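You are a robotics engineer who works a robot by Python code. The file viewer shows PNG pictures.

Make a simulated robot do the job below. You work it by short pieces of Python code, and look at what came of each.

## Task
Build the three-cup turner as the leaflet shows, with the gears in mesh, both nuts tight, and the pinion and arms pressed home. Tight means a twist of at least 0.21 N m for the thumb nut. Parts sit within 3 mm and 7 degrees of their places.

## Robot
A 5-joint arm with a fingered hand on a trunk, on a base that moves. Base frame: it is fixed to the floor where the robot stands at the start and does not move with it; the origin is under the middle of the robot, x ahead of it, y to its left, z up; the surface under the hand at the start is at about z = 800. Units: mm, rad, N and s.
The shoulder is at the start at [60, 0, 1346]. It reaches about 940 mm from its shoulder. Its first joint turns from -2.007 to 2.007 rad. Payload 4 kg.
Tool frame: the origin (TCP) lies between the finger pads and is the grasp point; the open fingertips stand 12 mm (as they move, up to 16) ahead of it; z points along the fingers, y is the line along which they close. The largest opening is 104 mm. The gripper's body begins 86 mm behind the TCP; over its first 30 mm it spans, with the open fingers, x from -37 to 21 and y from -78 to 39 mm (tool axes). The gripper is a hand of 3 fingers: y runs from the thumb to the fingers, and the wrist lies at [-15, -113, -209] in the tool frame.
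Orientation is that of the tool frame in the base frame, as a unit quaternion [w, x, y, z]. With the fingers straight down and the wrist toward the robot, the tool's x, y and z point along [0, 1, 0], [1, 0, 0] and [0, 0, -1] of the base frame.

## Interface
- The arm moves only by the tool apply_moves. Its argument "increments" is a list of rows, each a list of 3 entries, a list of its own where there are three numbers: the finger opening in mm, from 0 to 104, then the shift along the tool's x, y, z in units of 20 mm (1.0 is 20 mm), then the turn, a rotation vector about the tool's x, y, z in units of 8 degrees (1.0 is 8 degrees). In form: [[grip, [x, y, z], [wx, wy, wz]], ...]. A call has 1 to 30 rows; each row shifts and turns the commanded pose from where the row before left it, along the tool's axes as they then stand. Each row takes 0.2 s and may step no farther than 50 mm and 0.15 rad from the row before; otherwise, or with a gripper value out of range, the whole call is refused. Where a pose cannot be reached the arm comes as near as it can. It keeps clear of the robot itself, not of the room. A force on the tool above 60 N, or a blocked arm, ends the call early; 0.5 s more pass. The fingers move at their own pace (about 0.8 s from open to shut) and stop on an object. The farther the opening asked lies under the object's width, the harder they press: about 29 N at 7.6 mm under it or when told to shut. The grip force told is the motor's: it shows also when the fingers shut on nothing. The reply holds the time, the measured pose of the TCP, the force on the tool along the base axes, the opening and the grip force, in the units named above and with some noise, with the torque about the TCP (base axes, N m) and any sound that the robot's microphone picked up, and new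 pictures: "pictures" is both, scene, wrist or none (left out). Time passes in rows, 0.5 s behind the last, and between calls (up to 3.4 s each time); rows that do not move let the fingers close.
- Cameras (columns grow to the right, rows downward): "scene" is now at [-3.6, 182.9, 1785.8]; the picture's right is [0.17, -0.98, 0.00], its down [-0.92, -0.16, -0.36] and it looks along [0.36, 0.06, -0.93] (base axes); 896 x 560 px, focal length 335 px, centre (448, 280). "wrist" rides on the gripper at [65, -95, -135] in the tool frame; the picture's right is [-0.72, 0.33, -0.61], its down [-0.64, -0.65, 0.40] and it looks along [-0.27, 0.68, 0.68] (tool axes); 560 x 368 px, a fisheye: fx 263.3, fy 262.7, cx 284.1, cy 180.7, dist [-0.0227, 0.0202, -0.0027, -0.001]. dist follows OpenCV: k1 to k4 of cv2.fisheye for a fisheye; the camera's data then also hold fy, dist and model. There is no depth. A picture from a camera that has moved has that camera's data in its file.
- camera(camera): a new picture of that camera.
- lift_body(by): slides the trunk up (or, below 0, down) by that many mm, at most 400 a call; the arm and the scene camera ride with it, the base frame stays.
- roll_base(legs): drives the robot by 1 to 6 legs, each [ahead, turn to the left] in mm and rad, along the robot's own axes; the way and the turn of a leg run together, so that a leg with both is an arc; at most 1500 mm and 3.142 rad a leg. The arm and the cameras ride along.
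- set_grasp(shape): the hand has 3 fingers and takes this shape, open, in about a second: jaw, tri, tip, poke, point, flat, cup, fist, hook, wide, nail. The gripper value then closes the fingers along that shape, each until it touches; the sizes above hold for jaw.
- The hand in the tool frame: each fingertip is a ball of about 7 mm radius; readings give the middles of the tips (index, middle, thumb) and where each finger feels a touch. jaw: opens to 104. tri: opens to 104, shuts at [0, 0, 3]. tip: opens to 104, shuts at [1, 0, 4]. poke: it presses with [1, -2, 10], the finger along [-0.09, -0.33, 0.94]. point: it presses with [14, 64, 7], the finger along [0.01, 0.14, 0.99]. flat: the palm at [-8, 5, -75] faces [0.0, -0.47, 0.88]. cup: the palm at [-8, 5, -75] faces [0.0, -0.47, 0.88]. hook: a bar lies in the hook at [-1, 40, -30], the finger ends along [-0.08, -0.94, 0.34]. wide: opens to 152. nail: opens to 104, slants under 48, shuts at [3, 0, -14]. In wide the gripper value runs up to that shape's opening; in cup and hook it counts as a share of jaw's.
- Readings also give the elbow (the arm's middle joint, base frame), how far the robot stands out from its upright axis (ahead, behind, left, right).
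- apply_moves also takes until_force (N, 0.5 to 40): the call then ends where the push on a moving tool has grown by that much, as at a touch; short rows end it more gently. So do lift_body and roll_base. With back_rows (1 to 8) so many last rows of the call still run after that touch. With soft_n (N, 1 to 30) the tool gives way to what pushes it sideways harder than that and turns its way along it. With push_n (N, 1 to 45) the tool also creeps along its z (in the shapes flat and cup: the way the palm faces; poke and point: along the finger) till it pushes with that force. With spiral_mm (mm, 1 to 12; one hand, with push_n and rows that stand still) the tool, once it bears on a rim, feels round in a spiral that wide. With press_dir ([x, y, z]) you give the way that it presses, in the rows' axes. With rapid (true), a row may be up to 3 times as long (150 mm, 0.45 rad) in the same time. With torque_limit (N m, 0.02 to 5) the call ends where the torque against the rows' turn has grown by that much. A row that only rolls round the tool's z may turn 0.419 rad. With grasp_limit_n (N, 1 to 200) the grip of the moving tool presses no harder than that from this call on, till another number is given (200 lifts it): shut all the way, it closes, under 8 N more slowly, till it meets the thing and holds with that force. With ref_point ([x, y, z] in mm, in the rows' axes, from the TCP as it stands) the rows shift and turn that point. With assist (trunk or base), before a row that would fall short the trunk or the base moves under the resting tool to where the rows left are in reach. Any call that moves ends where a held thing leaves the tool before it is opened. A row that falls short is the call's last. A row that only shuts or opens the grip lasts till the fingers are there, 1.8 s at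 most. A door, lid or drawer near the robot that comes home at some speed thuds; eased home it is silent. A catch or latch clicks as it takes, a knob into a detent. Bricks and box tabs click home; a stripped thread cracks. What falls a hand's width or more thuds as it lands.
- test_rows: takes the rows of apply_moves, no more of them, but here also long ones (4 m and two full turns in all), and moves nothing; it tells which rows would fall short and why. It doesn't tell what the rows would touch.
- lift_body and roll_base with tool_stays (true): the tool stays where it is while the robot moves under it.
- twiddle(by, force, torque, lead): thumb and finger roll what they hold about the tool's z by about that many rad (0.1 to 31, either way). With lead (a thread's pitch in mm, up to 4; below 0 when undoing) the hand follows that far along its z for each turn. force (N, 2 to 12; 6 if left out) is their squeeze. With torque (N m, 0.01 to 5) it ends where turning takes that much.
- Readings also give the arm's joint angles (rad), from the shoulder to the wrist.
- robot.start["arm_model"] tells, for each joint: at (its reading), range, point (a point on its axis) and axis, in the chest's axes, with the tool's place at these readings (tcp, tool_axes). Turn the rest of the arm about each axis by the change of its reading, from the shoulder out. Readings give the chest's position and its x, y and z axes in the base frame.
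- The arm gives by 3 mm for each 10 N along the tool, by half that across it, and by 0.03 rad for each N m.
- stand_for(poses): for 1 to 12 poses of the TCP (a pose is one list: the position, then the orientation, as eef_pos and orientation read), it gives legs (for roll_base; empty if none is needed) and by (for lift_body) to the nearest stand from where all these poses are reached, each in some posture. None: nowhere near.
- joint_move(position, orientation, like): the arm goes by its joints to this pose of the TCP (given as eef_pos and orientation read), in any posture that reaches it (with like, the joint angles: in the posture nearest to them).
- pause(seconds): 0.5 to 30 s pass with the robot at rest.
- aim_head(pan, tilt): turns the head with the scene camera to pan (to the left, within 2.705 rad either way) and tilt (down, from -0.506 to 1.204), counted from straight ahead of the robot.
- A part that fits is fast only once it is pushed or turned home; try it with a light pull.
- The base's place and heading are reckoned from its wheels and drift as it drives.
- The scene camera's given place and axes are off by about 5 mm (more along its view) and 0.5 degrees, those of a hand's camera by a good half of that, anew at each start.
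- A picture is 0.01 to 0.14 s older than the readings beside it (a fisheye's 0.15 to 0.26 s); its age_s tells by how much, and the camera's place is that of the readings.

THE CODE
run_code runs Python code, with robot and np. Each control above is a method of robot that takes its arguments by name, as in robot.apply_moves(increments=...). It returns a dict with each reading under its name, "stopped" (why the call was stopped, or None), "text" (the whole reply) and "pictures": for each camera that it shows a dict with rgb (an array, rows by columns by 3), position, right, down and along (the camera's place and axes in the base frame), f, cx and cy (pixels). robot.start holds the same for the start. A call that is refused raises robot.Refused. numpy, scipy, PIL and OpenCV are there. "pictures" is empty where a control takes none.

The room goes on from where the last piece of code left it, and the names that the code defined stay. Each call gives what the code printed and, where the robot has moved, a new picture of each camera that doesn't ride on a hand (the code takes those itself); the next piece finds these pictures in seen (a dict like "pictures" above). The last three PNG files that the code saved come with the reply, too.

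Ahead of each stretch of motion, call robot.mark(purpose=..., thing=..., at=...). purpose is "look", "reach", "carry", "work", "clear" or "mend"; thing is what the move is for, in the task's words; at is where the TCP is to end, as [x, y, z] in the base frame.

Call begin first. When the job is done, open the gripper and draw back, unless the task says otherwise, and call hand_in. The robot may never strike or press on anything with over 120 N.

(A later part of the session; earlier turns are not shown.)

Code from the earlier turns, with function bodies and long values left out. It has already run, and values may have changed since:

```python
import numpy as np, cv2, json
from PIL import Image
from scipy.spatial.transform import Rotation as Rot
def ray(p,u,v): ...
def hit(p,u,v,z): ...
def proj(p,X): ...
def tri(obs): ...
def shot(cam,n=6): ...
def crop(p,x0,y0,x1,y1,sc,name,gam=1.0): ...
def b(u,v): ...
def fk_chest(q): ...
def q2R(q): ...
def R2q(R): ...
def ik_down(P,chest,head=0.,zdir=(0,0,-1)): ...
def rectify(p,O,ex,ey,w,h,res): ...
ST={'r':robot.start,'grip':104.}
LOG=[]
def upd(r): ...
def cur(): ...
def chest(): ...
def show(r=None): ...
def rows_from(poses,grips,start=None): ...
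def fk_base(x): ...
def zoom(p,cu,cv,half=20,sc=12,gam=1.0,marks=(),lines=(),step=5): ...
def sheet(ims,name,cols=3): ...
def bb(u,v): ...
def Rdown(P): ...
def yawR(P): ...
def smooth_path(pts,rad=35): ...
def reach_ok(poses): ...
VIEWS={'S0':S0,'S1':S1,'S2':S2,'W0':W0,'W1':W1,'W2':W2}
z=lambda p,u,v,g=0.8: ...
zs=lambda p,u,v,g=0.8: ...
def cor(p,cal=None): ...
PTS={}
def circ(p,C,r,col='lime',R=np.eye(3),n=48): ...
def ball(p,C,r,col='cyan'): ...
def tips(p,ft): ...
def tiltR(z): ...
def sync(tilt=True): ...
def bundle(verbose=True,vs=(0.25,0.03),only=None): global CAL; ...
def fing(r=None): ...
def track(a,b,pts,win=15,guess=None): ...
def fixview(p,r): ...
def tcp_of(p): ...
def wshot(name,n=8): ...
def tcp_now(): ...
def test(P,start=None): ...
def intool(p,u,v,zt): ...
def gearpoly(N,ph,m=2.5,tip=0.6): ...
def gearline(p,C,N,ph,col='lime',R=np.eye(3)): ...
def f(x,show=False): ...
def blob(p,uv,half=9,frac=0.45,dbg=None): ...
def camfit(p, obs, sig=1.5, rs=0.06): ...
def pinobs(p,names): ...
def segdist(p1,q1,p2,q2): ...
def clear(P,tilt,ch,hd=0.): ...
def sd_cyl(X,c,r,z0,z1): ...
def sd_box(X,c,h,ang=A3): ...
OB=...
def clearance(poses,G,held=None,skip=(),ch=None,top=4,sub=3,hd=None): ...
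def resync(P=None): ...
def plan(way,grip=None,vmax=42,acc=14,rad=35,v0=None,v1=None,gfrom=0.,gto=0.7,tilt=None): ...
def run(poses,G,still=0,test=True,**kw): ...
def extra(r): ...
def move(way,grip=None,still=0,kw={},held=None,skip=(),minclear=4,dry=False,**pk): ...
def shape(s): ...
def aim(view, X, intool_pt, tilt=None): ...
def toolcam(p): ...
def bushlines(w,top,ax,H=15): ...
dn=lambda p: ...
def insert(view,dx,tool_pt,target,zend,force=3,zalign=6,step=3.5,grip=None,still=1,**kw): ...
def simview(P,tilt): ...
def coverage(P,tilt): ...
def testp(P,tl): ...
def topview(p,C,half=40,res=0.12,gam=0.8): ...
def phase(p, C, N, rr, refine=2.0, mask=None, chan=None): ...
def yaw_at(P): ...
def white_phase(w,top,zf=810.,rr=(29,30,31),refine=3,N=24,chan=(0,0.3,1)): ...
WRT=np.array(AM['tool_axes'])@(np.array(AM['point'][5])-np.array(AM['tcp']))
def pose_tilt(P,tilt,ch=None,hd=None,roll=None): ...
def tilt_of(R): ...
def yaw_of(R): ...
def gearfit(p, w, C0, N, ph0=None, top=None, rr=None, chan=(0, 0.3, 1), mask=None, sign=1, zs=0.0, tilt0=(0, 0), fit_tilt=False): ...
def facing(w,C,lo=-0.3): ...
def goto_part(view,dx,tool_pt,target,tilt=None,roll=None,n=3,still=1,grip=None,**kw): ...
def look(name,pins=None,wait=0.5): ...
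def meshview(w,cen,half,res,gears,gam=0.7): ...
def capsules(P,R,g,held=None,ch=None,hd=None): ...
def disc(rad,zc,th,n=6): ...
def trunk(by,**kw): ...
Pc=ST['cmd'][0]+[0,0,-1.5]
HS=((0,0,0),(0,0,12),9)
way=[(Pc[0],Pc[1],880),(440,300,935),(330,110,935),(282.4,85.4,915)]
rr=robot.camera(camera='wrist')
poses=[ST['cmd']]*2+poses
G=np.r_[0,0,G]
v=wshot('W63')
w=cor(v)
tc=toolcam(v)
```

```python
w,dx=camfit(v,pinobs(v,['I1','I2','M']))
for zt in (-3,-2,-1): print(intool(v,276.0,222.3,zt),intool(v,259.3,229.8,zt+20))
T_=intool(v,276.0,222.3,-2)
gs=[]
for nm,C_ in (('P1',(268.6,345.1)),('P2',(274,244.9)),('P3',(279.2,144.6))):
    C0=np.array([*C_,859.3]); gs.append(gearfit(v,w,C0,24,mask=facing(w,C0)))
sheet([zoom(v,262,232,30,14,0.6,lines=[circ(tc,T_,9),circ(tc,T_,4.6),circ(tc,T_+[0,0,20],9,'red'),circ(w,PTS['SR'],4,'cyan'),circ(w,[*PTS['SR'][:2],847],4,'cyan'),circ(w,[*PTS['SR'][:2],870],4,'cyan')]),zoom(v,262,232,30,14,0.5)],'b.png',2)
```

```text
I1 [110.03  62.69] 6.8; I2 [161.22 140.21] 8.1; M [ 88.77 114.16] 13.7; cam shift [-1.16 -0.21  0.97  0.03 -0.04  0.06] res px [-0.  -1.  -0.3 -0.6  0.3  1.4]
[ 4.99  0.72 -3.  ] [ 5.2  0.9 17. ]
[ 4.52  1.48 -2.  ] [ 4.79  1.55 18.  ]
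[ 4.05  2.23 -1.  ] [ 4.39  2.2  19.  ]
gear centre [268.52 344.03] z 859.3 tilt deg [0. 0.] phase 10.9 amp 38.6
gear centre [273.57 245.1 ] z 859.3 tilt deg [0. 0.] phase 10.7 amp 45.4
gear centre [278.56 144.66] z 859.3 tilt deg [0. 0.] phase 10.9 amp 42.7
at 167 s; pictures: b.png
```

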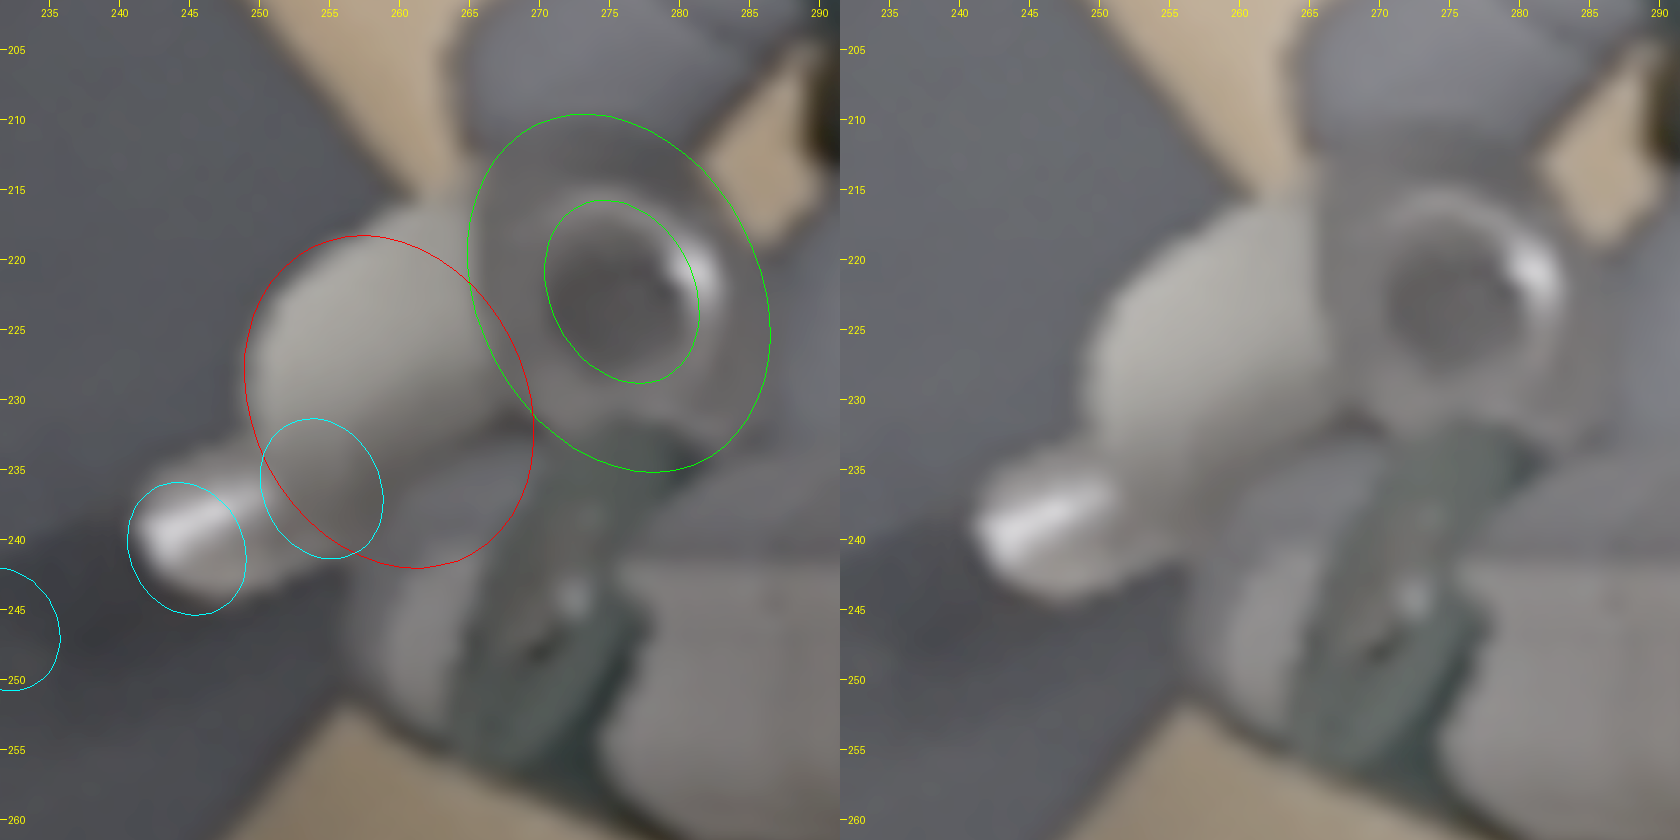

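```python
P,R=tcp_of(v)
tg=PTS['SR']+R@[0.4,0.4,0]
r=insert(v,dx,(4.65,1.5,18),tg,845.5,force=3,zalign=5,step=4.5,still=1)
fing()
v=wshot('W64'); w,dx2=camfit(v,pinobs(v,['I2','M'])); tc=toolcam(v)
P,R=tcp_of(v); print('bottom',P+dx2[:3]+R@[4.65,1.5,18])
zoom(v,268,228,36,12,0.6,lines=[circ(tc,T_,9),circ(tc,T_+[0,0,20],9,'red'),circ(w,PTS['SR'],4,'cyan'),circ(w,[*PTS['SR'][:2],847],9,'cyan')]).save('b.png')
```

```text
bore [280.46  88.66 897.18] delta [  2.2   -2.76 -12.48]
t 170.0 stop None | pos [284.0, 83.4, 864.2] z [-0.001, -0.002, -1.0] yaw 16.6 | F [-1.0, 0.5, 1.4] T [0.04, -0.01, 0.0] | open 10.2 gf 4.3 | chest [-0.9, -0.4, 1410.8]
tips [[9.3, 12.3, 4.3], [-8.9, 6.9, 2.6], [-0.3, -13.1, 1.6]] touch [[7.1, 9.5, 3.6], [-4.0, 4.3, 3.5], [1.3, -7.3, 2.9]] meanF None
I2 [174.91 102.81] 9.6; M [88.05 70.1 ] 13.7; cam shift [ 0.36 -0.26 -0.45 -0.05 -0.05  0.07] res px [ 0.4 -1.  -0.3  1. ]
bottom [284.47  87.93 845.58]
at 170 s; pictures: scene, b.png
```

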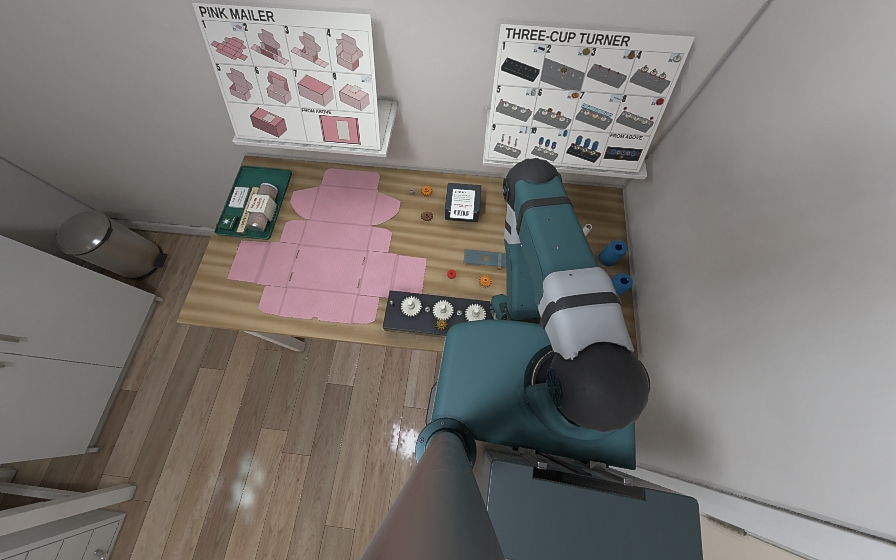

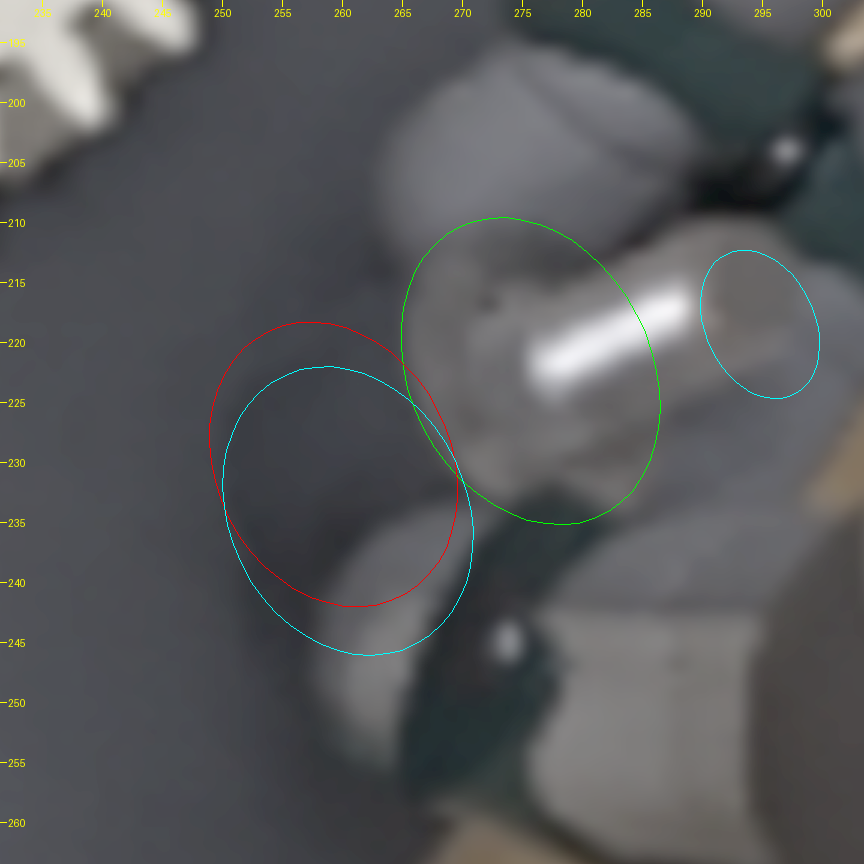

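```python
print(sorted(set(round(l['chest position'][2]) for l in LOG)))
def q_of(R):
    x,y,z_,w_=Rot.from_matrix(R).as_quat(); return [w_,x,y,z_]
def reach(P,tl,chz,ch=None,hd=None):
    c,h=chest(); c=np.array(c if ch is None else [*ch[:2],0],float); c[2]=chz; h=h if hd is None else hd
    R=pose_tilt(np.array(P,float),tl,c,h,0); wr=np.array(P)+R@WRT; sh=c+60*np.array([np.cos(h),np.sin(h),0]); return round(np.linalg.norm(wr-sh))
for chz in (1120,1140,1160,1180):
    print(chz,[reach((718,444,818),t,chz) for t in(0,3,5)],reach((736,393,793),0,chz),reach((736,393,850),0,chz),reach((266,404,915),3,chz))
ps=[[718,444,818,*q_of(pose_tilt([718,444,818],3))],[736,393,793,*q_of(pose_tilt([736,393,793],0))],[266,404,915,*q_of(pose_tilt([266,404,915],3))],[266,404,865,*q_of(pose_tilt([266,404,865],3))]]
print(robot.stand_for(poses=[[float(x) for x in p] for p in ps])['text'])
print(ST['r']['text'])
```

```text
[1299, 1345, 1363, 1364, 1411]
1120 [687, 678, 671] 680 672 330
1140 [690, 681, 675] 683 674 330
1160 [694, 685, 679] 688 677 332
1180 [698, 689, 683] 693 680 336
legs: [[0.0, 0.262]]
by: -400.0
clock: 170.0
eef_pos: [284.0, 83.4, 864.2]
orientation: [0.0, 0.598, 0.802, -0.001]
contact_force: [-1.0, 0.5, 1.4]
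ft_torque: [0.04, -0.01, 0.0]
opening: 10.2
gripper_force: 4.3
shape: tri
fingertips: [[9.3, 12.3, 4.3], [-8.9, 6.9, 2.6], [-0.3, -13.1, 1.6]]
touch: [[7.1, 9.5, 3.6], [-4.0, 4.3, 3.5], [1.3, -7.3, 2.9]]
joint angles: [-0.29, 1.614, 0.0, 2.271, 0.0, -1.389, 0.0]
elbow: [384.7, 96.5, 1355.6]
joints allow a turn about the tool's z of: [0.0, 0.0]
trunk travel left (down, up): [-924.0, 66.0]
robot x, y, heading: [0.2, -3.4, -0.002]
stands out: [464.0, 286.0, 326.0, 326.0]
chest position: [-0.9, -0.4, 1410.8]
chest axes: [[1.0, 0.0, 0.0001], [0.0, 1.0, -0.0001], [-0.0001, 0.0001, 1.0]]
head pan, tilt: [0.173, 1.201]
at 170 s; pictures: scene
```

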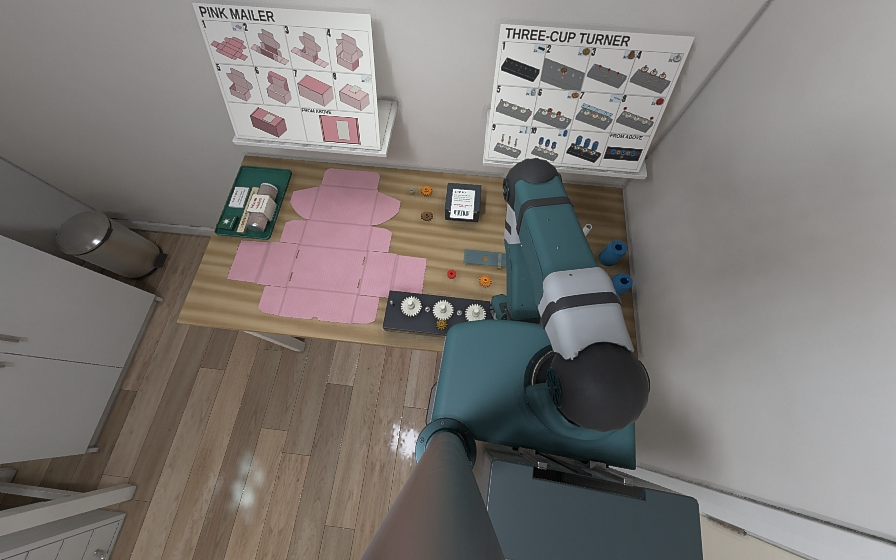

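```python
S=seen['scene']; ws=cor(S); print(S['position'])
for zt in (1410,1360,1310,1260,1210):
    print(zt,hit(ws,447,328,zt).round(0),hit(ws,490,321,zt).round(0),hit(ws,430,425,zt).round(0),hit(ws,635,468,zt).round(0))
print('table edge',hit(ws,440,352,800),hit(ws,179,322,800))
print(robot.start['arm_model'])
Image.fromarray(VIEWS['S0']['rgb']).save('a.png')
```

```text
[  -3.8  182.8 1851. ]
1410 [  94.  197. 1410.] [ 114.  141. 1410.] [ -28.  197. 1410.] [ -33.  -49. 1410.]
1360 [ 106.  199. 1360.] [ 127.  137. 1360.] [ -31.  199. 1360.] [ -36.  -74. 1360.]
1310 [ 117.  202. 1310.] [ 141.  133. 1310.] [ -33.  201. 1310.] [ -39.  -99. 1310.]
1260 [ 128.  204. 1260.] [ 154.  129. 1260.] [ -35.  204. 1260.] [ -41. -124. 1260.]
1210 [ 140.  206. 1210.] [ 168.  125. 1210.] [ -38.  206. 1210.] [ -44. -150. 1210.]
table edge [154.   233.47 800.  ] [ 105.84 1082.82  800.  ]
{'at': [-0.03246, 1.03289, 0.0, 2.54731, 0.0, -1.58354, 0.04363], 'range': [[-1.95477, 1.95477], [-0.31416, 2.70526], [0.0, 0.0], [0.03491, 2.56563], [0.0, 0.0], [-2.00713, 2.00713], [-3.00197, 3.00197]], 'point': [[60.0, -0.1, -99.9], [60.0, -0.1, 0.1], [147.3, 2.7, 52.2], [370.4, 10.0, 141.9], [356.0, 9.5, 23.3], [253.7, 6.2, -195.1], [317.4, 8.3, -224.0]], 'axis': [[0.0, 0.0001, -1.0], [-0.0325, 0.9995, 0.0001], [0.0, 0.0, 0.0], [-0.0325, 0.9995, 0.0001], [0.0, 0.0, 0.0], [-0.0325, 0.9995, 0.0001], [0.9102, 0.0296, -0.4132]], 'slides': [False, False, False, False, False, False, False], 'tcp': [453.1, 29.3, -323.8], 'tool_axes': [[-0.0145, 0.9991, 0.0398], [0.8784, -0.0063, 0.478], [0.4778, 0.0418, -0.8775]]}
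at 170 s; pictures: a.png
```

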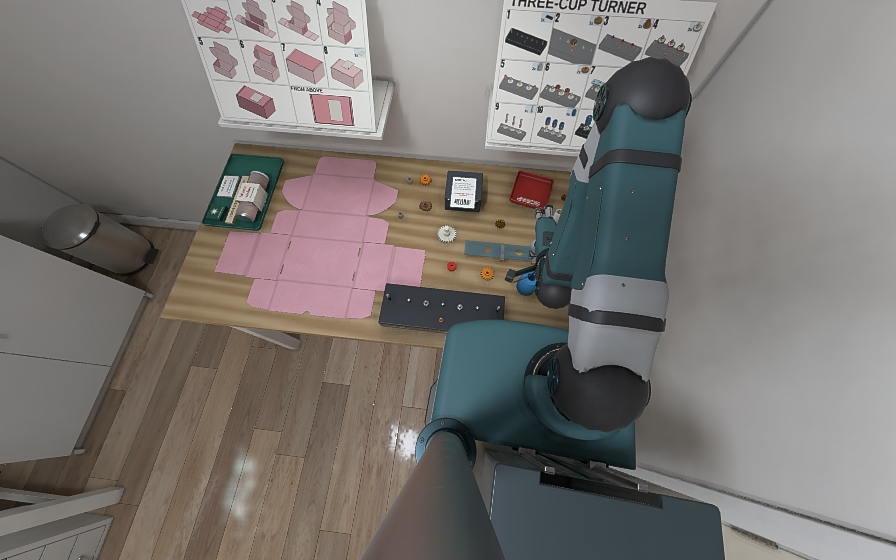

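```python
robot.mark(purpose='clear',thing='grey spacer',at=[284,83,915])
r=run([ST['cmd']],[30],still=0)
OB['spR']=('c',(282.4,85.4),9,846,868)
Pc=ST['cmd'][0]
robot.mark(purpose='reach',thing='second grey spacer',at=[718,444,818])
r=move([(Pc[0],Pc[1],925),(400,190,930),(590,370,910)],30,rad=25,skip=('SR','spR'),vmax=46)
trunk(-270,tool_stays=True)
r=move([(670,420,890,2),(714,441,858,2)],30,still=3)
v=wshot('W65'); w=cor(v); fing()
Image.fromarray(v['rgb']).resize((1120,736),Image.LANCZOS).save('a.png')
X=np.array([718,444,820.])
zoom(v,*proj(w,X),30,14,0.7,lines=[circ(w,[*X[:2],800],9,'red'),circ(w,X,9)]).save('b.png')
```

```text
t 171.1 stop None | pos [283.9, 83.3, 863.8] z [-0.001, -0.002, -1.0] yaw 16.6 | F [-0.5, 0.2, 0.8] T [-0.01, 0.01, 0.01] | open 30.7 gf 0.1 | chest [-0.7, -0.3, 1410.8]
clear: [('base', (8, 'thumb', [285.0, 83.0, 866.0])), ('g3d', (14, 'idx', [285.0, 83.0, 866.0])), ('g3', (31, 'thumb', [327.0, 122.0, 927.0])), ('labelbox', (42, 'mid', [547.0, 329.0, 915.0]))]
t 174.4 stop None | pos [591.3, 368.4, 909.9] z [0.0, 0.0, -1.0] yaw 33.4 | F [-0.2, 0.9, 0.0] T [0.01, 0.0, -0.01] | open 30.8 gf 0.0 | chest [-0.7, -0.2, 1410.8]
t 179.0 stop None | pos [591.4, 368.2, 910.3] z [-0.003, -0.001, -1.0] yaw 33.4 | F [-0.1, -0.4, 0.0] T [-0.01, -0.01, -0.01] | open 30.8 gf 0.1 | chest [0.2, -0.6, 1139.3]
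clear: [('sp1', (22, 'idx', [714.0, 441.0, 858.0])), ('shelf2', (41, 'fore', [714.0, 441.0, 858.0])), ('or2', (41, 'mid', [714.0, 441.0, 858.0])), ('labelbox', (55, 'thumb', [594.0, 370.0, 910.0]))]
t 181.0 stop None | pos [712.6, 438.6, 858.1] z [0.03, 0.022, -0.999] yaw 32.7 | F [-0.2, -0.2, -0.6] T [-0.02, 0.01, 0.0] | open 30.8 gf 0.0 | chest [0.3, -0.5, 1139.4]
tips [[7.9, 22.6, 3.8], [-9.2, 22.2, 4.1], [0.5, -22.9, 3.5]] touch None meanF [0.11, -0.17, -0.12]
at 181 s; pictures: scene, a.png, b.png
```

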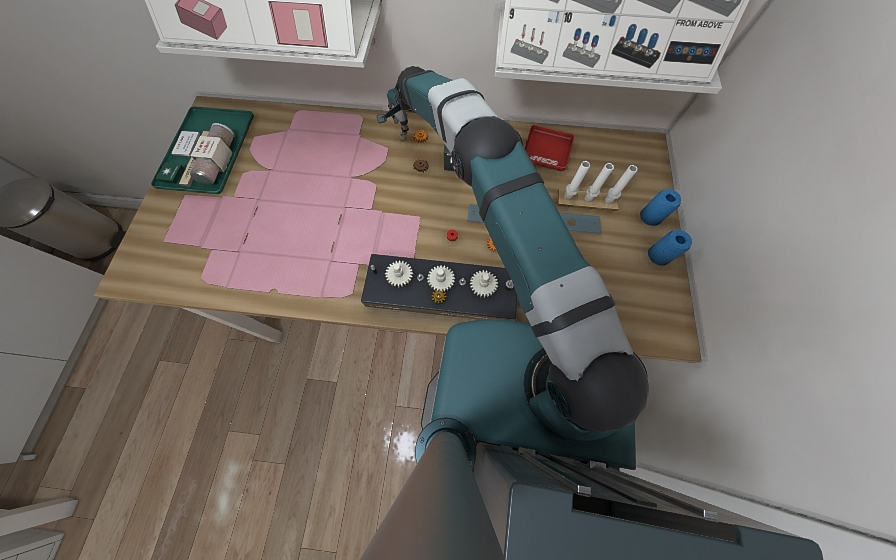

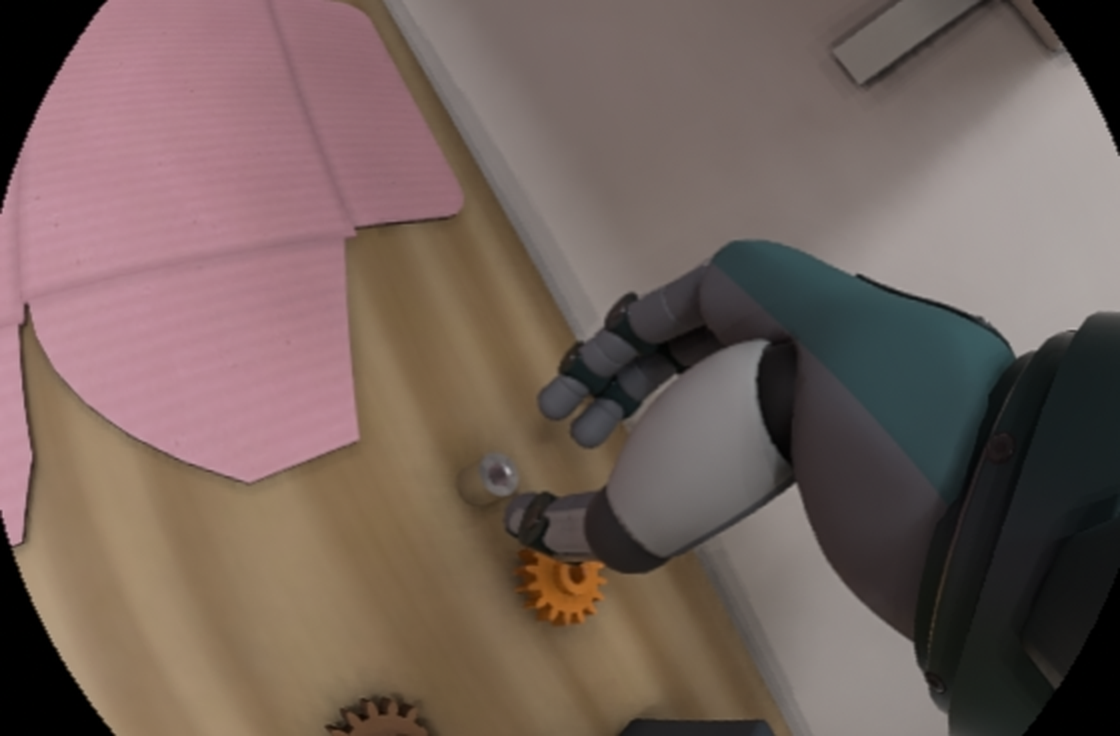

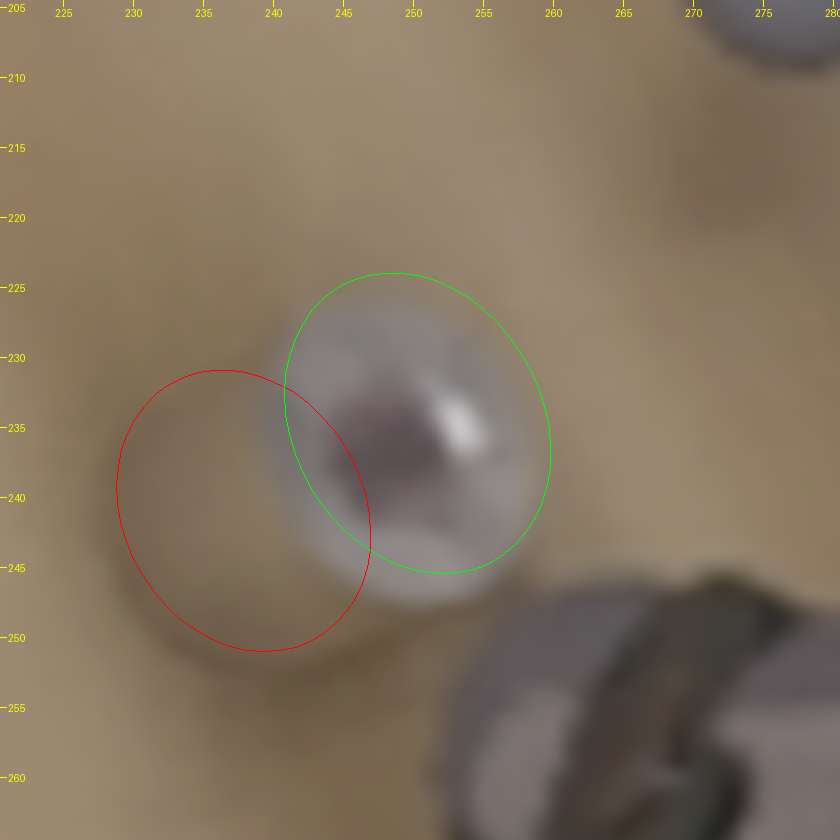

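```python
T=hit(w,248.9,237.0,820); print(T)
C0=hit(w,280.5,291,810); print(C0)
OR2=gearfit(v,w,C0,16,chan=(1,0,-1),mask=lambda a:np.cos(np.radians(a-250))>-0.3)
zoom(v,280,291,32,12,0.7,lines=[gearline(w,OR2[0],16,np.radians(OR2[2])),circ(w,OR2[0]+[0,0,6],8,'red')]).save('a.png')
A=aim(v,[*T[:2],800],(-0.2,0.5,17.5)); print(A)
del OB['sp1']
r=move([(A[0],A[1],A[2]+22),A],grip=28,still=2,rad=12,vmax=16,acc=9)
v=wshot('W66'); tc=toolcam(v)
zoom(v,272,228,30,14,0.7,lines=[circ(tc,[0.,0.5,-2.5],9),circ(tc,np.array([0.,0.5,-2.5])+20*dn(v),9,'red')]).save('b.png')
```

```text
[715.49 442.8  820.  ]
[726.98 389.04 810.  ]
gear centre [732.03 390.24] z 810.0 tilt deg [0. 0.] phase 8.6 amp 8.7
[715.85 444.64 817.39]
clear: [('or2', (24, 'mid', [716.0, 445.0, 817.0])), ('shelf2', (42, 'fore', [714.0, 442.0, 853.0])), ('brown', (47, 'thumb2', [716.0, 445.0, 817.0])), ('wallF', (70, 'mid', [716.0, 445.0, 831.0]))]
t 182.5 stop None | pos [716.2, 444.9, 817.1] z [0.029, 0.023, -0.999] yaw 32.7 | F [0.7, 0.4, -0.1] T [0.04, -0.01, 0.01] | open 27.0 gf 0.0 | chest [0.3, -0.6, 1139.4]
at 183 s; pictures: scene, a.png, b.png
```

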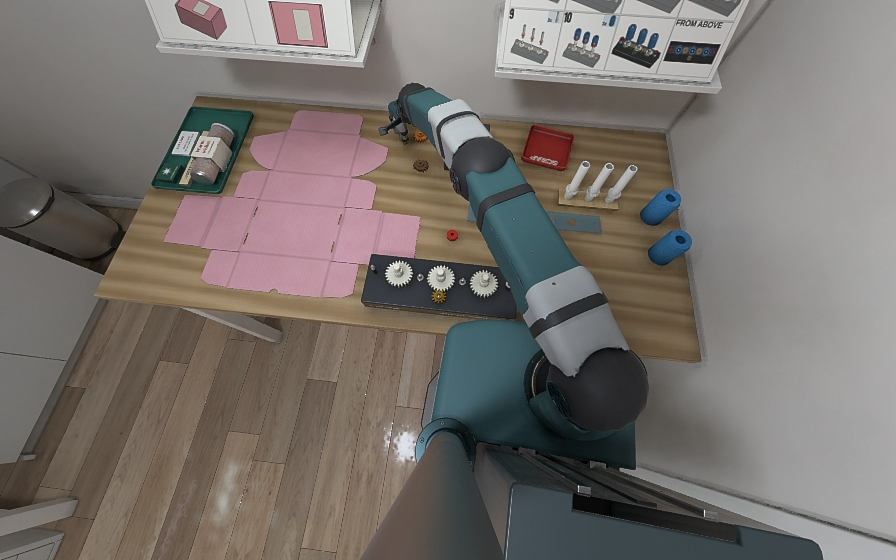

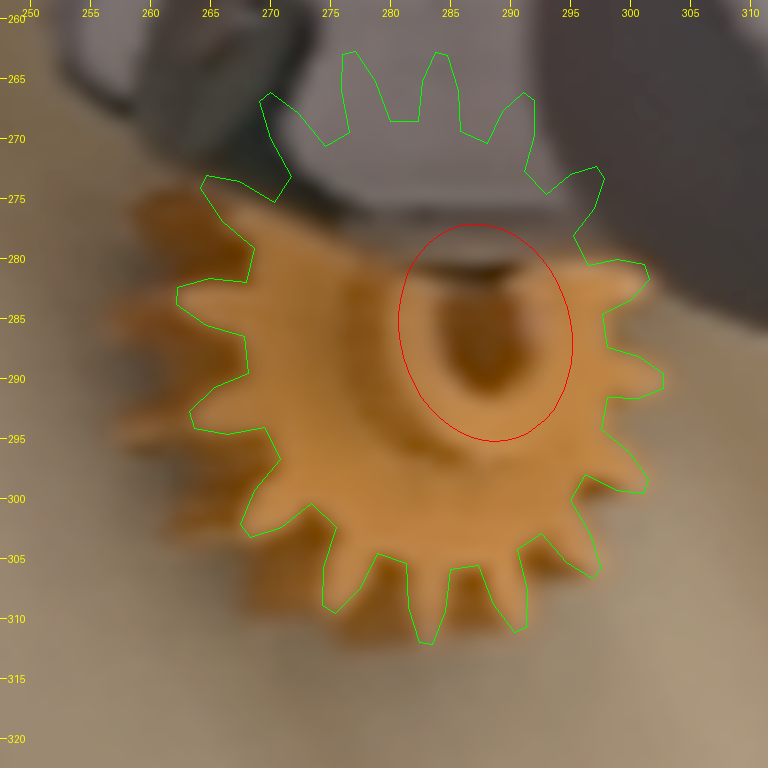

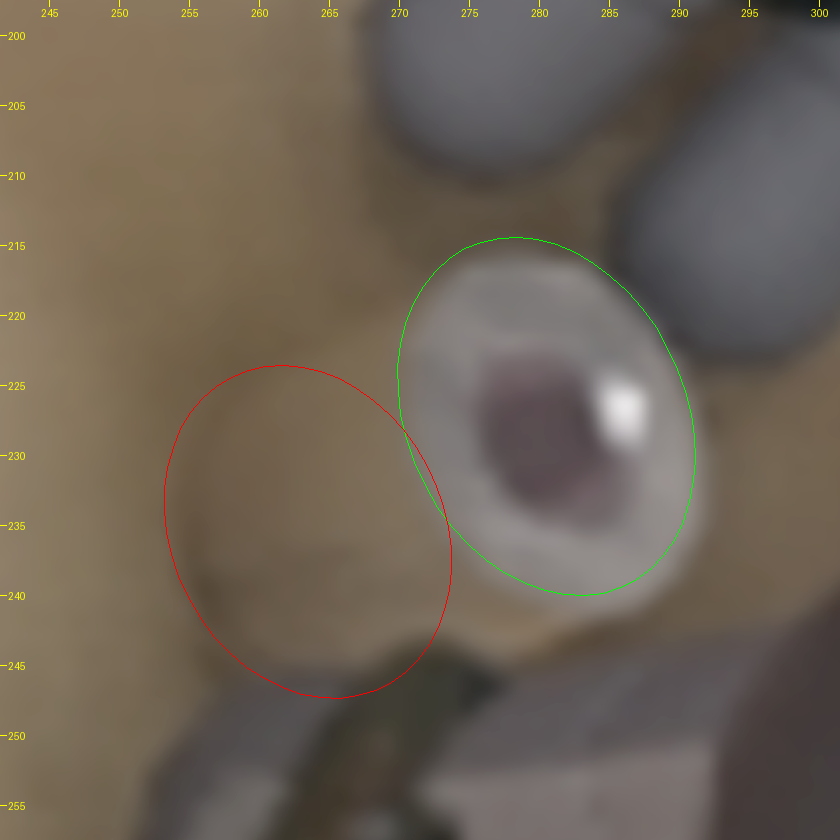

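```python
OB['or2']=('c',(732,390.2),23,800,817)
r=run([ST['cmd']],[0],still=3,grasp_limit_n=4.5); fing()
robot.mark(purpose='carry',thing='second grey spacer onto the left stud',at=[266,404,866])
Pc=ST['cmd'][0]
way=[(Pc[0]-3,Pc[1]-2,862,2),(520,430,930,2),(330,410,940,2),(265.7,403.9,927,2)]
r=move(way,held=HS,rad=30,still=3,vmax=46); fing()
v=wshot('W67'); w=cor(v); tc=toolcam(v)
Image.fromarray(v['rgb']).resize((1120,736),Image.LANCZOS).save('a.png')
zoom(v,262,232,36,12,0.6,lines=[circ(tc,[0.3,0.5,-2.5],9),circ(tc,[0.3,0.5,17.5],9,'red'),circ(w,PTS['SL'],4,'cyan'),circ(w,[*PTS['SL'][:2],847],4,'cyan')]).save('b.png')
```

```text
t 184.3 stop None | pos [716.3, 445.0, 817.4] z [0.031, 0.024, -0.999] yaw 32.8 | F [-0.2, 0.6, 0.6] T [0.04, -0.01, -0.01] | open 8.8 gf 5.1 | chest [0.2, -0.6, 1139.4]
tips [[8.5, 10.9, 3.6], [-9.1, 12.3, 5.0], [-0.2, -14.3, 3.0]] touch [[5.2, 6.8, 3.7], [-5.8, 7.5, 3.3], [0.0, -8.3, 3.1]] meanF [0.03, 0.05, 0.08]
clear: [('or2', (20, 'mid', [716.0, 444.0, 821.0])), ('SL', (21, 'held', [268.0, 404.0, 927.0])), ('g1', (41, 'thumb', [266.0, 404.0, 927.0])), ('shelf2', (43, 'fore', [712.0, 443.0, 850.0]))]
t 187.8 stop None | pos [265.6, 402.9, 925.0] z [0.015, 0.033, -0.999] yaw 61.0 | F [-0.1, 0.6, -0.8] T [-0.03, -0.03, -0.02] | open 8.8 gf 4.2 | chest [0.2, -0.6, 1139.4]
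tips [[8.5, 10.9, 3.6], [-9.1, 12.3, 5.0], [-0.2, -14.3, 3.0]] touch [[5.7, 6.9, 3.7], [-6.1, 6.8, 4.3], [-0.4, -7.8, 3.1]] meanF [-0.04, 0.34, -0.08]
at 188 s; pictures: scene, a.png, b.png
```

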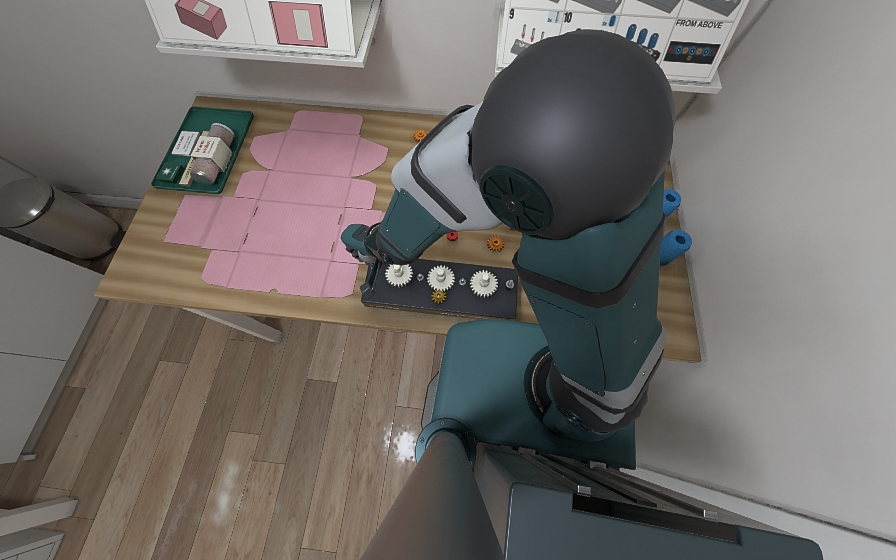

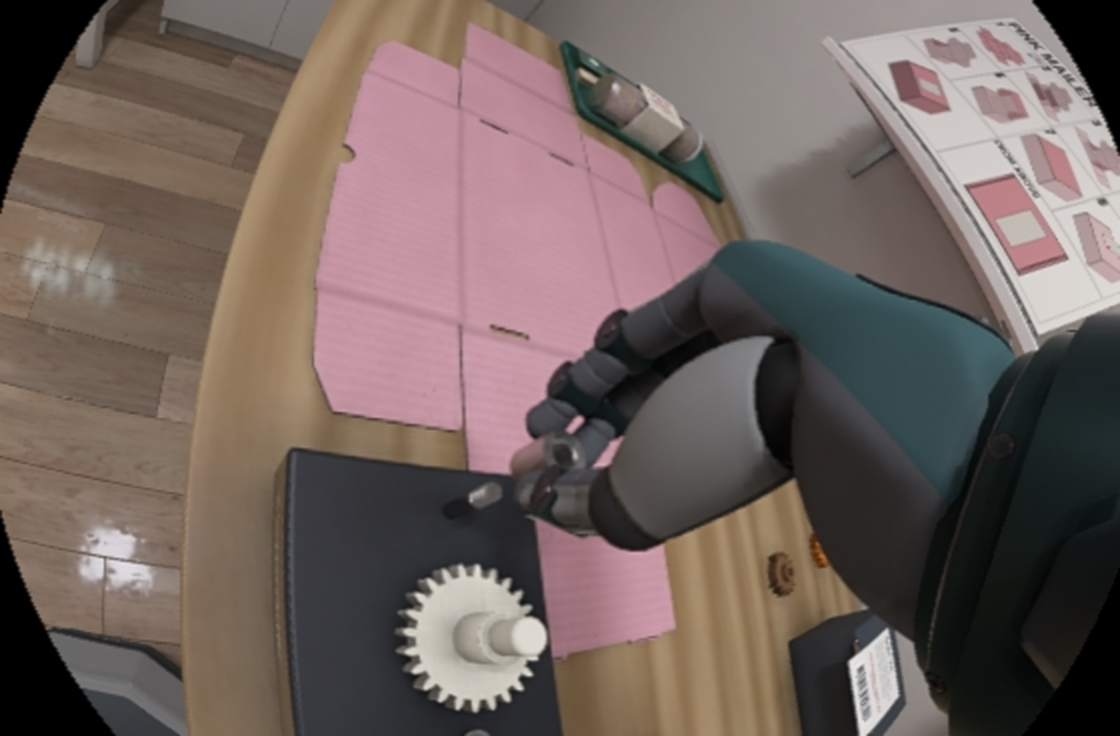

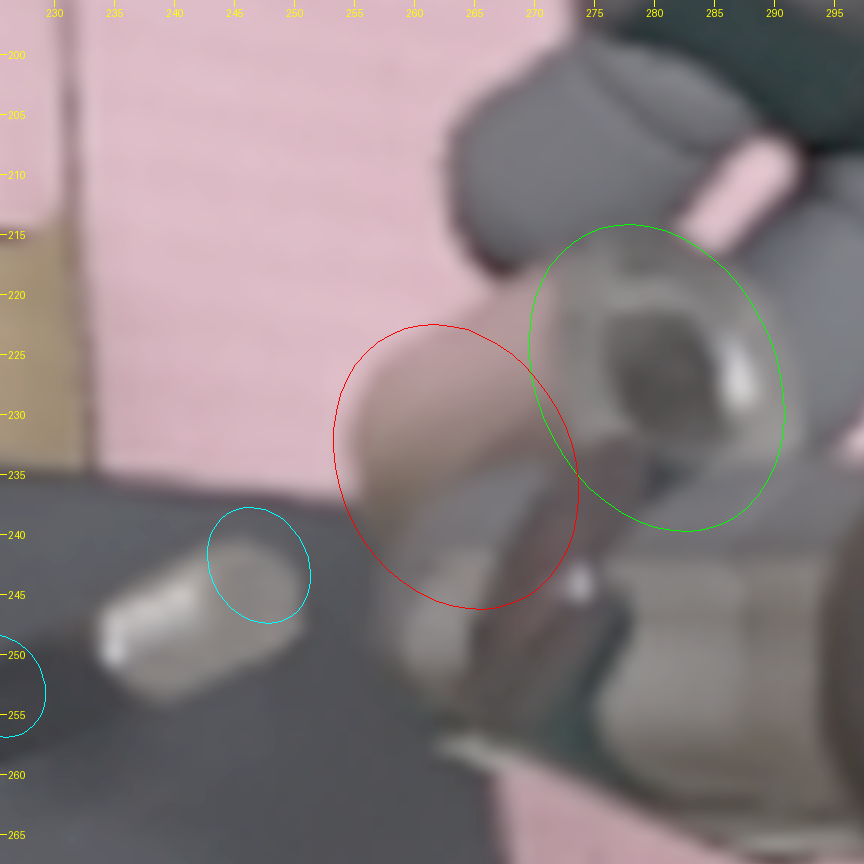

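```python
T_=intool(v,281.3,226.8,-2.8); B_=intool(v,264.8,234.5,17.2); print(T_,B_)
print(hit(w,246.3,245.3,884.7))
C0=np.array([268.6,345.1,859.3]); g1=gearfit(v,w,C0,24)
w,dx=camfit(v,[(PTS['SL'],np.array([246.3,245.3])),(C0,proj(w,g1[0]))])
print(hit(w,246.3,245.3,884.7))
tg=hit(w,246.3,245.3,884.7)
B_=np.r_[(B_[:2]+T_[:2])/2,17.2]
r=insert(v,dx,B_,tg,845.3,force=3,zalign=5,step=4.8,still=1); fing()
v=wshot('W68'); w=cor(v); tc=toolcam(v)
zoom(v,272,228,36,12,0.6,lines=[circ(tc,T_,9),circ(tc,B_,9,'red'),circ(w,PTS['SL'],4,'cyan'),circ(w,[*PTS['SL'][:2],847],9,'cyan')]).save('b.png')
```

```text
[-0.07  0.73 -2.8 ] [-0.39  0.74 17.2 ]
[264.88 401.58 884.7 ]
gear centre [268.44 343.81] z 859.3 tilt deg [0. 0.] phase 10.3 amp 38.4
cam shift [-0.86  1.39  2.34  0.02  0.01 -0.01] res px [ 0.3 -0.2 -0.3  0.1]
[265.48 403.77 884.7 ]
bore [265.55 405.61 910.27] delta [ -0.06  -1.84 -25.57]
t 191.4 stop stopped in row 15: the force on the tool changed by as much as was asked; the commanded pose now lies on the row's line, as far along as the tool got | pos [265.8, 402.3, 863.5] z [0.017, 0.033, -0.999] yaw 60.8 | F [-2.1, -0.3, 0.9] T [0.03, 0.01, 0.0] | open 8.8 gf 4.0 | chest [-0.0, -0.7, 1139.4]
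   >> stopped in row 15: the force on the tool changed by as much as was asked; the commanded pose now lies on the row's line, as far along as the tool got
tips [[8.5, 10.9, 3.6], [-9.0, 11.5, 3.7], [-0.2, -14.3, 3.0]] touch [[6.1, 6.5, 4.5], [-6.4, 7.1, 4.2], [0.0, -8.9, 2.9]] meanF None
at 191 s; pictures: scene, b.png
```

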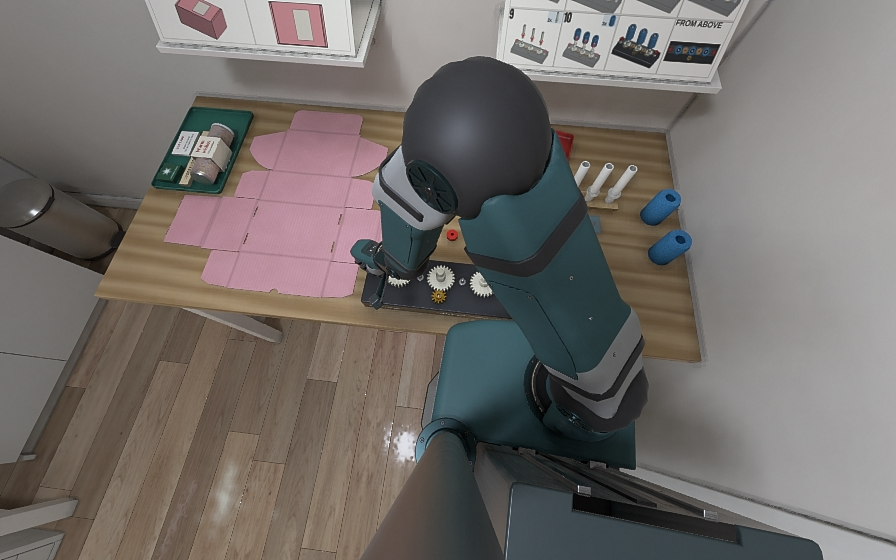

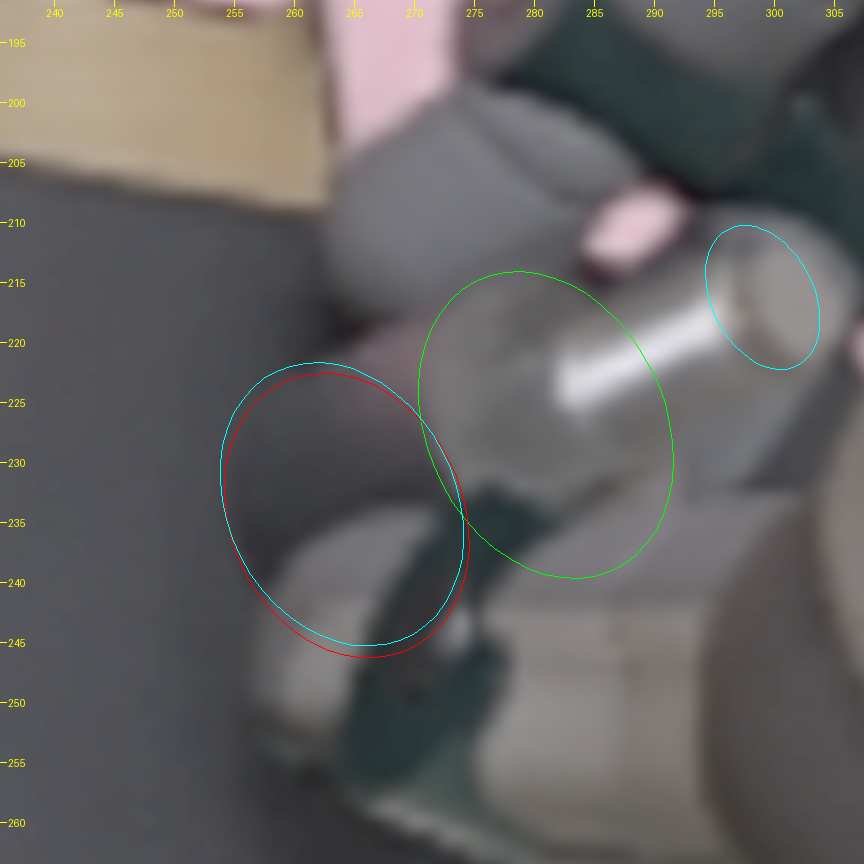

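```python
v63=VIEWS['W63']; w63,_=camfit(v63,pinobs(v63,['I1','I2']))
C0=np.array([412,127,810.]); OR1=gearfit(v63,w63,C0,16,chan=(1,0,-1))
zoom(v63,*proj(w63,OR1[0]),24,16,0.7,lines=[gearline(w63,OR1[0],16,np.radians(OR1[2])),circ(w63,OR1[0]+[0,0,6.5],8,'red')]).save('a.png')
def yw(P,d,y0=0): 
    R=pose_tilt([P[0],P[1],850],0,[-d,y0,0],0,0); return np.degrees(np.arctan2(R[1,1],R[0,1]))
wrap=lambda a,m: (a+m/2)%m-m/2
need=5.85-1.5*(10.7-8.6)
for d in range(0,260,15):
    print(d,'yaw I1 %.1f I2 %.1f'%(yw(PTS['I1'],d),yw(PTS['I2'],d)),' or2->I1 %.1f or2->I2 %.1f'%tuple(wrap(OR2[2]+yw(PTS[k],d)-yw(OR2[0],0)-need,22.5) for k in('I1','I2')),' or1->I1 %.1f or1->I2 %.1f'%tuple(wrap(OR1[2]+yw(PTS[k],d)-yw(OR1[0],d)-need,22.5) for k in('I1','I2')))
```

```text
I1 [110.03  62.69] 6.8; I2 [161.22 140.21] 8.1; cam shift [-1.23  0.41  1.67  0.02  0.   -0.01] res px [ 0.  -0.2 -0.1  0.2]
gear centre [414.08 127.4 ] z 810.0 tilt deg [0. 0.] phase 11.6 amp 3.3
0 yaw I1 52.0 I2 39.0  or2->I1 6.4 or2->I2 -6.6  or1->I1 -1.6 or1->I2 7.9
15 yaw I1 50.2 I2 37.2  or2->I1 4.6 or2->I2 -8.4  or1->I1 -2.7 or1->I2 6.8
30 yaw I1 48.5 I2 35.6  or2->I1 2.9 or2->I2 -10.0  or1->I1 -3.8 or1->I2 5.8
45 yaw I1 46.8 I2 34.0  or2->I1 1.2 or2->I2 10.9  or1->I1 -4.9 or1->I2 4.8
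60 yaw I1 45.3 I2 32.6  or2->I1 -0.3 or2->I2 9.5  or1->I1 -5.9 or1->I2 3.9
75 yaw I1 43.8 I2 31.3  or2->I1 -1.8 or2->I2 8.2  or1->I1 -6.9 or1->I2 3.1
90 yaw I1 42.4 I2 30.1  or2->I1 -3.2 or2->I2 7.0  or1->I1 -7.9 or1->I2 2.3
105 yaw I1 41.0 I2 28.9  or2->I1 -4.6 or2->I2 5.8  or1->I1 -8.8 or1->I2 1.6
120 yaw I1 39.8 I2 27.9  or2->I1 -5.8 or2->I2 4.8  or1->I1 -9.6 or1->I2 1.0
135 yaw I1 38.5 I2 26.9  or2->I1 -7.1 or2->I2 3.8  or1->I1 -10.4 or1->I2 0.4
150 yaw I1 37.4 I2 25.9  or2->I1 -8.2 or2->I2 2.8  or1->I1 -11.2 or1->I2 -0.2
165 yaw I1 36.3 I2 25.0  or2->I1 -9.3 or2->I2 1.9  or1->I1 10.5 or1->I2 -0.7
180 yaw I1 35.3 I2 24.2  or2->I1 -10.3 or2->I2 1.1  or1->I1 9.8 or1->I2 -1.2
195 yaw I1 34.3 I2 23.4  or2->I1 11.2 or2->I2 0.3  or1->I1 9.1 or1->I2 -1.7
210 yaw I1 33.3 I2 22.7  or2->I1 10.2 or2->I2 -0.4  or1->I1 8.5 or1->I2 -2.1
225 yaw I1 32.4 I2 22.0  or2->I1 9.3 or2->I2 -1.1  or1->I1 7.9 or1->I2 -2.5
240 yaw I1 31.6 I2 21.4  or2->I1 8.5 or2->I2 -1.7  or1->I1 7.3 or1->I2 -2.9
255 yaw I1 30.8 I2 20.8  or2->I1 7.7 or2->I2 -2.3  or1->I1 6.7 or1->I2 -3.3
at 191 s; pictures: a.png
```

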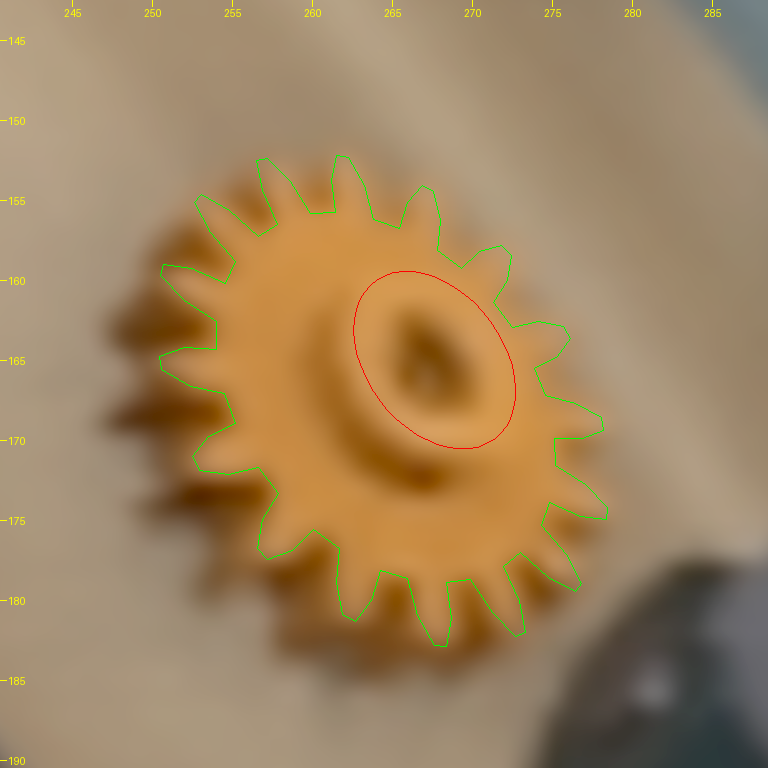

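```python
robot.mark(purpose='clear',thing='second grey spacer',at=[266,404,930])
OB['spL']=('c',(265.7,403.9),9,846,868); OB['SL']=('c',(265.7,403.9),4,846,887); OB['SR']=('c',(282.4,85.4),4,846,887)
for P_ in [(271.2,295,853),(271.2,295,915),(414,127,803),(414,127,840)]: print(P_,testp(P_,0))
r=run([ST['cmd']],[30],still=0)
Pc=ST['cmd'][0]
robot.mark(purpose='reach',thing='near orange idler',at=[414,127,803])
r=move([(Pc[0],Pc[1],935,2),(360,300,945,0),(400,190,925,0)],30,rad=25,skip=('SL','spL'),vmax=46)
shape('nail')
r=move([(411,135,880),(412,126,838)],27,still=5,gto=0.6,vmax=22)
v=wshot('W69'); w=cor(v); fing()
Image.fromarray(v['rgb']).resize((1120,736),Image.LANCZOS).save('a.png')
zoom(v,*proj(w,OR1[0]),36,12,0.7,lines=[gearline(w,OR1[0],16,np.radians(OR1[2])),circ(w,OR1[0]+[0,0,6.5],8,'red')]).save('b.png')
```

```text
(271.2, 295, 853) w 1 (row 1: joint 3 at its end (1 is at the shoulder); short by 13.0 mm and 0.017 rad; the last pose
(271.2, 295, 915) w 1 (row 1: joint 3 at its end (1 is at the shoulder); short by 29.0 mm and 0.035 rad; the last pose
(414, 127, 803) ok
(414, 127, 840) ok
t 192.8 stop None | pos [266.1, 402.4, 863.1] z [0.017, 0.033, -0.999] yaw 60.8 | F [-0.4, -1.3, -0.6] T [0.0, -0.01, 0.0] | open 29.2 gf 0.1 | chest [0.2, -0.6, 1139.4]
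clear: [('g1d', (0, 'thumb', [266.0, 402.0, 866.0])), ('g1', (4, 'thumb2', [266.0, 402.0, 866.0])), ('base', (7, 'thumb', [266.0, 402.0, 866.0])), ('bushes', (18, 'thumb', [266.0, 402.0, 866.0]))]
Traceback (most recent call last):
  File "code112", line 7, in <module>
    r=move([(Pc[0],Pc[1],935,2),(360,300,945,0),(400,190,925,0)],30,rad=25,skip=('SL','spL'),vmax=46)
  File "code39", line 80, in move
    if c<minclear: raise Exception('too close')
                   ^^^^^^^^^^^^^^^^^^^^^^^^^^^^
Exception: too close
at 193 s; pictures: scene
```

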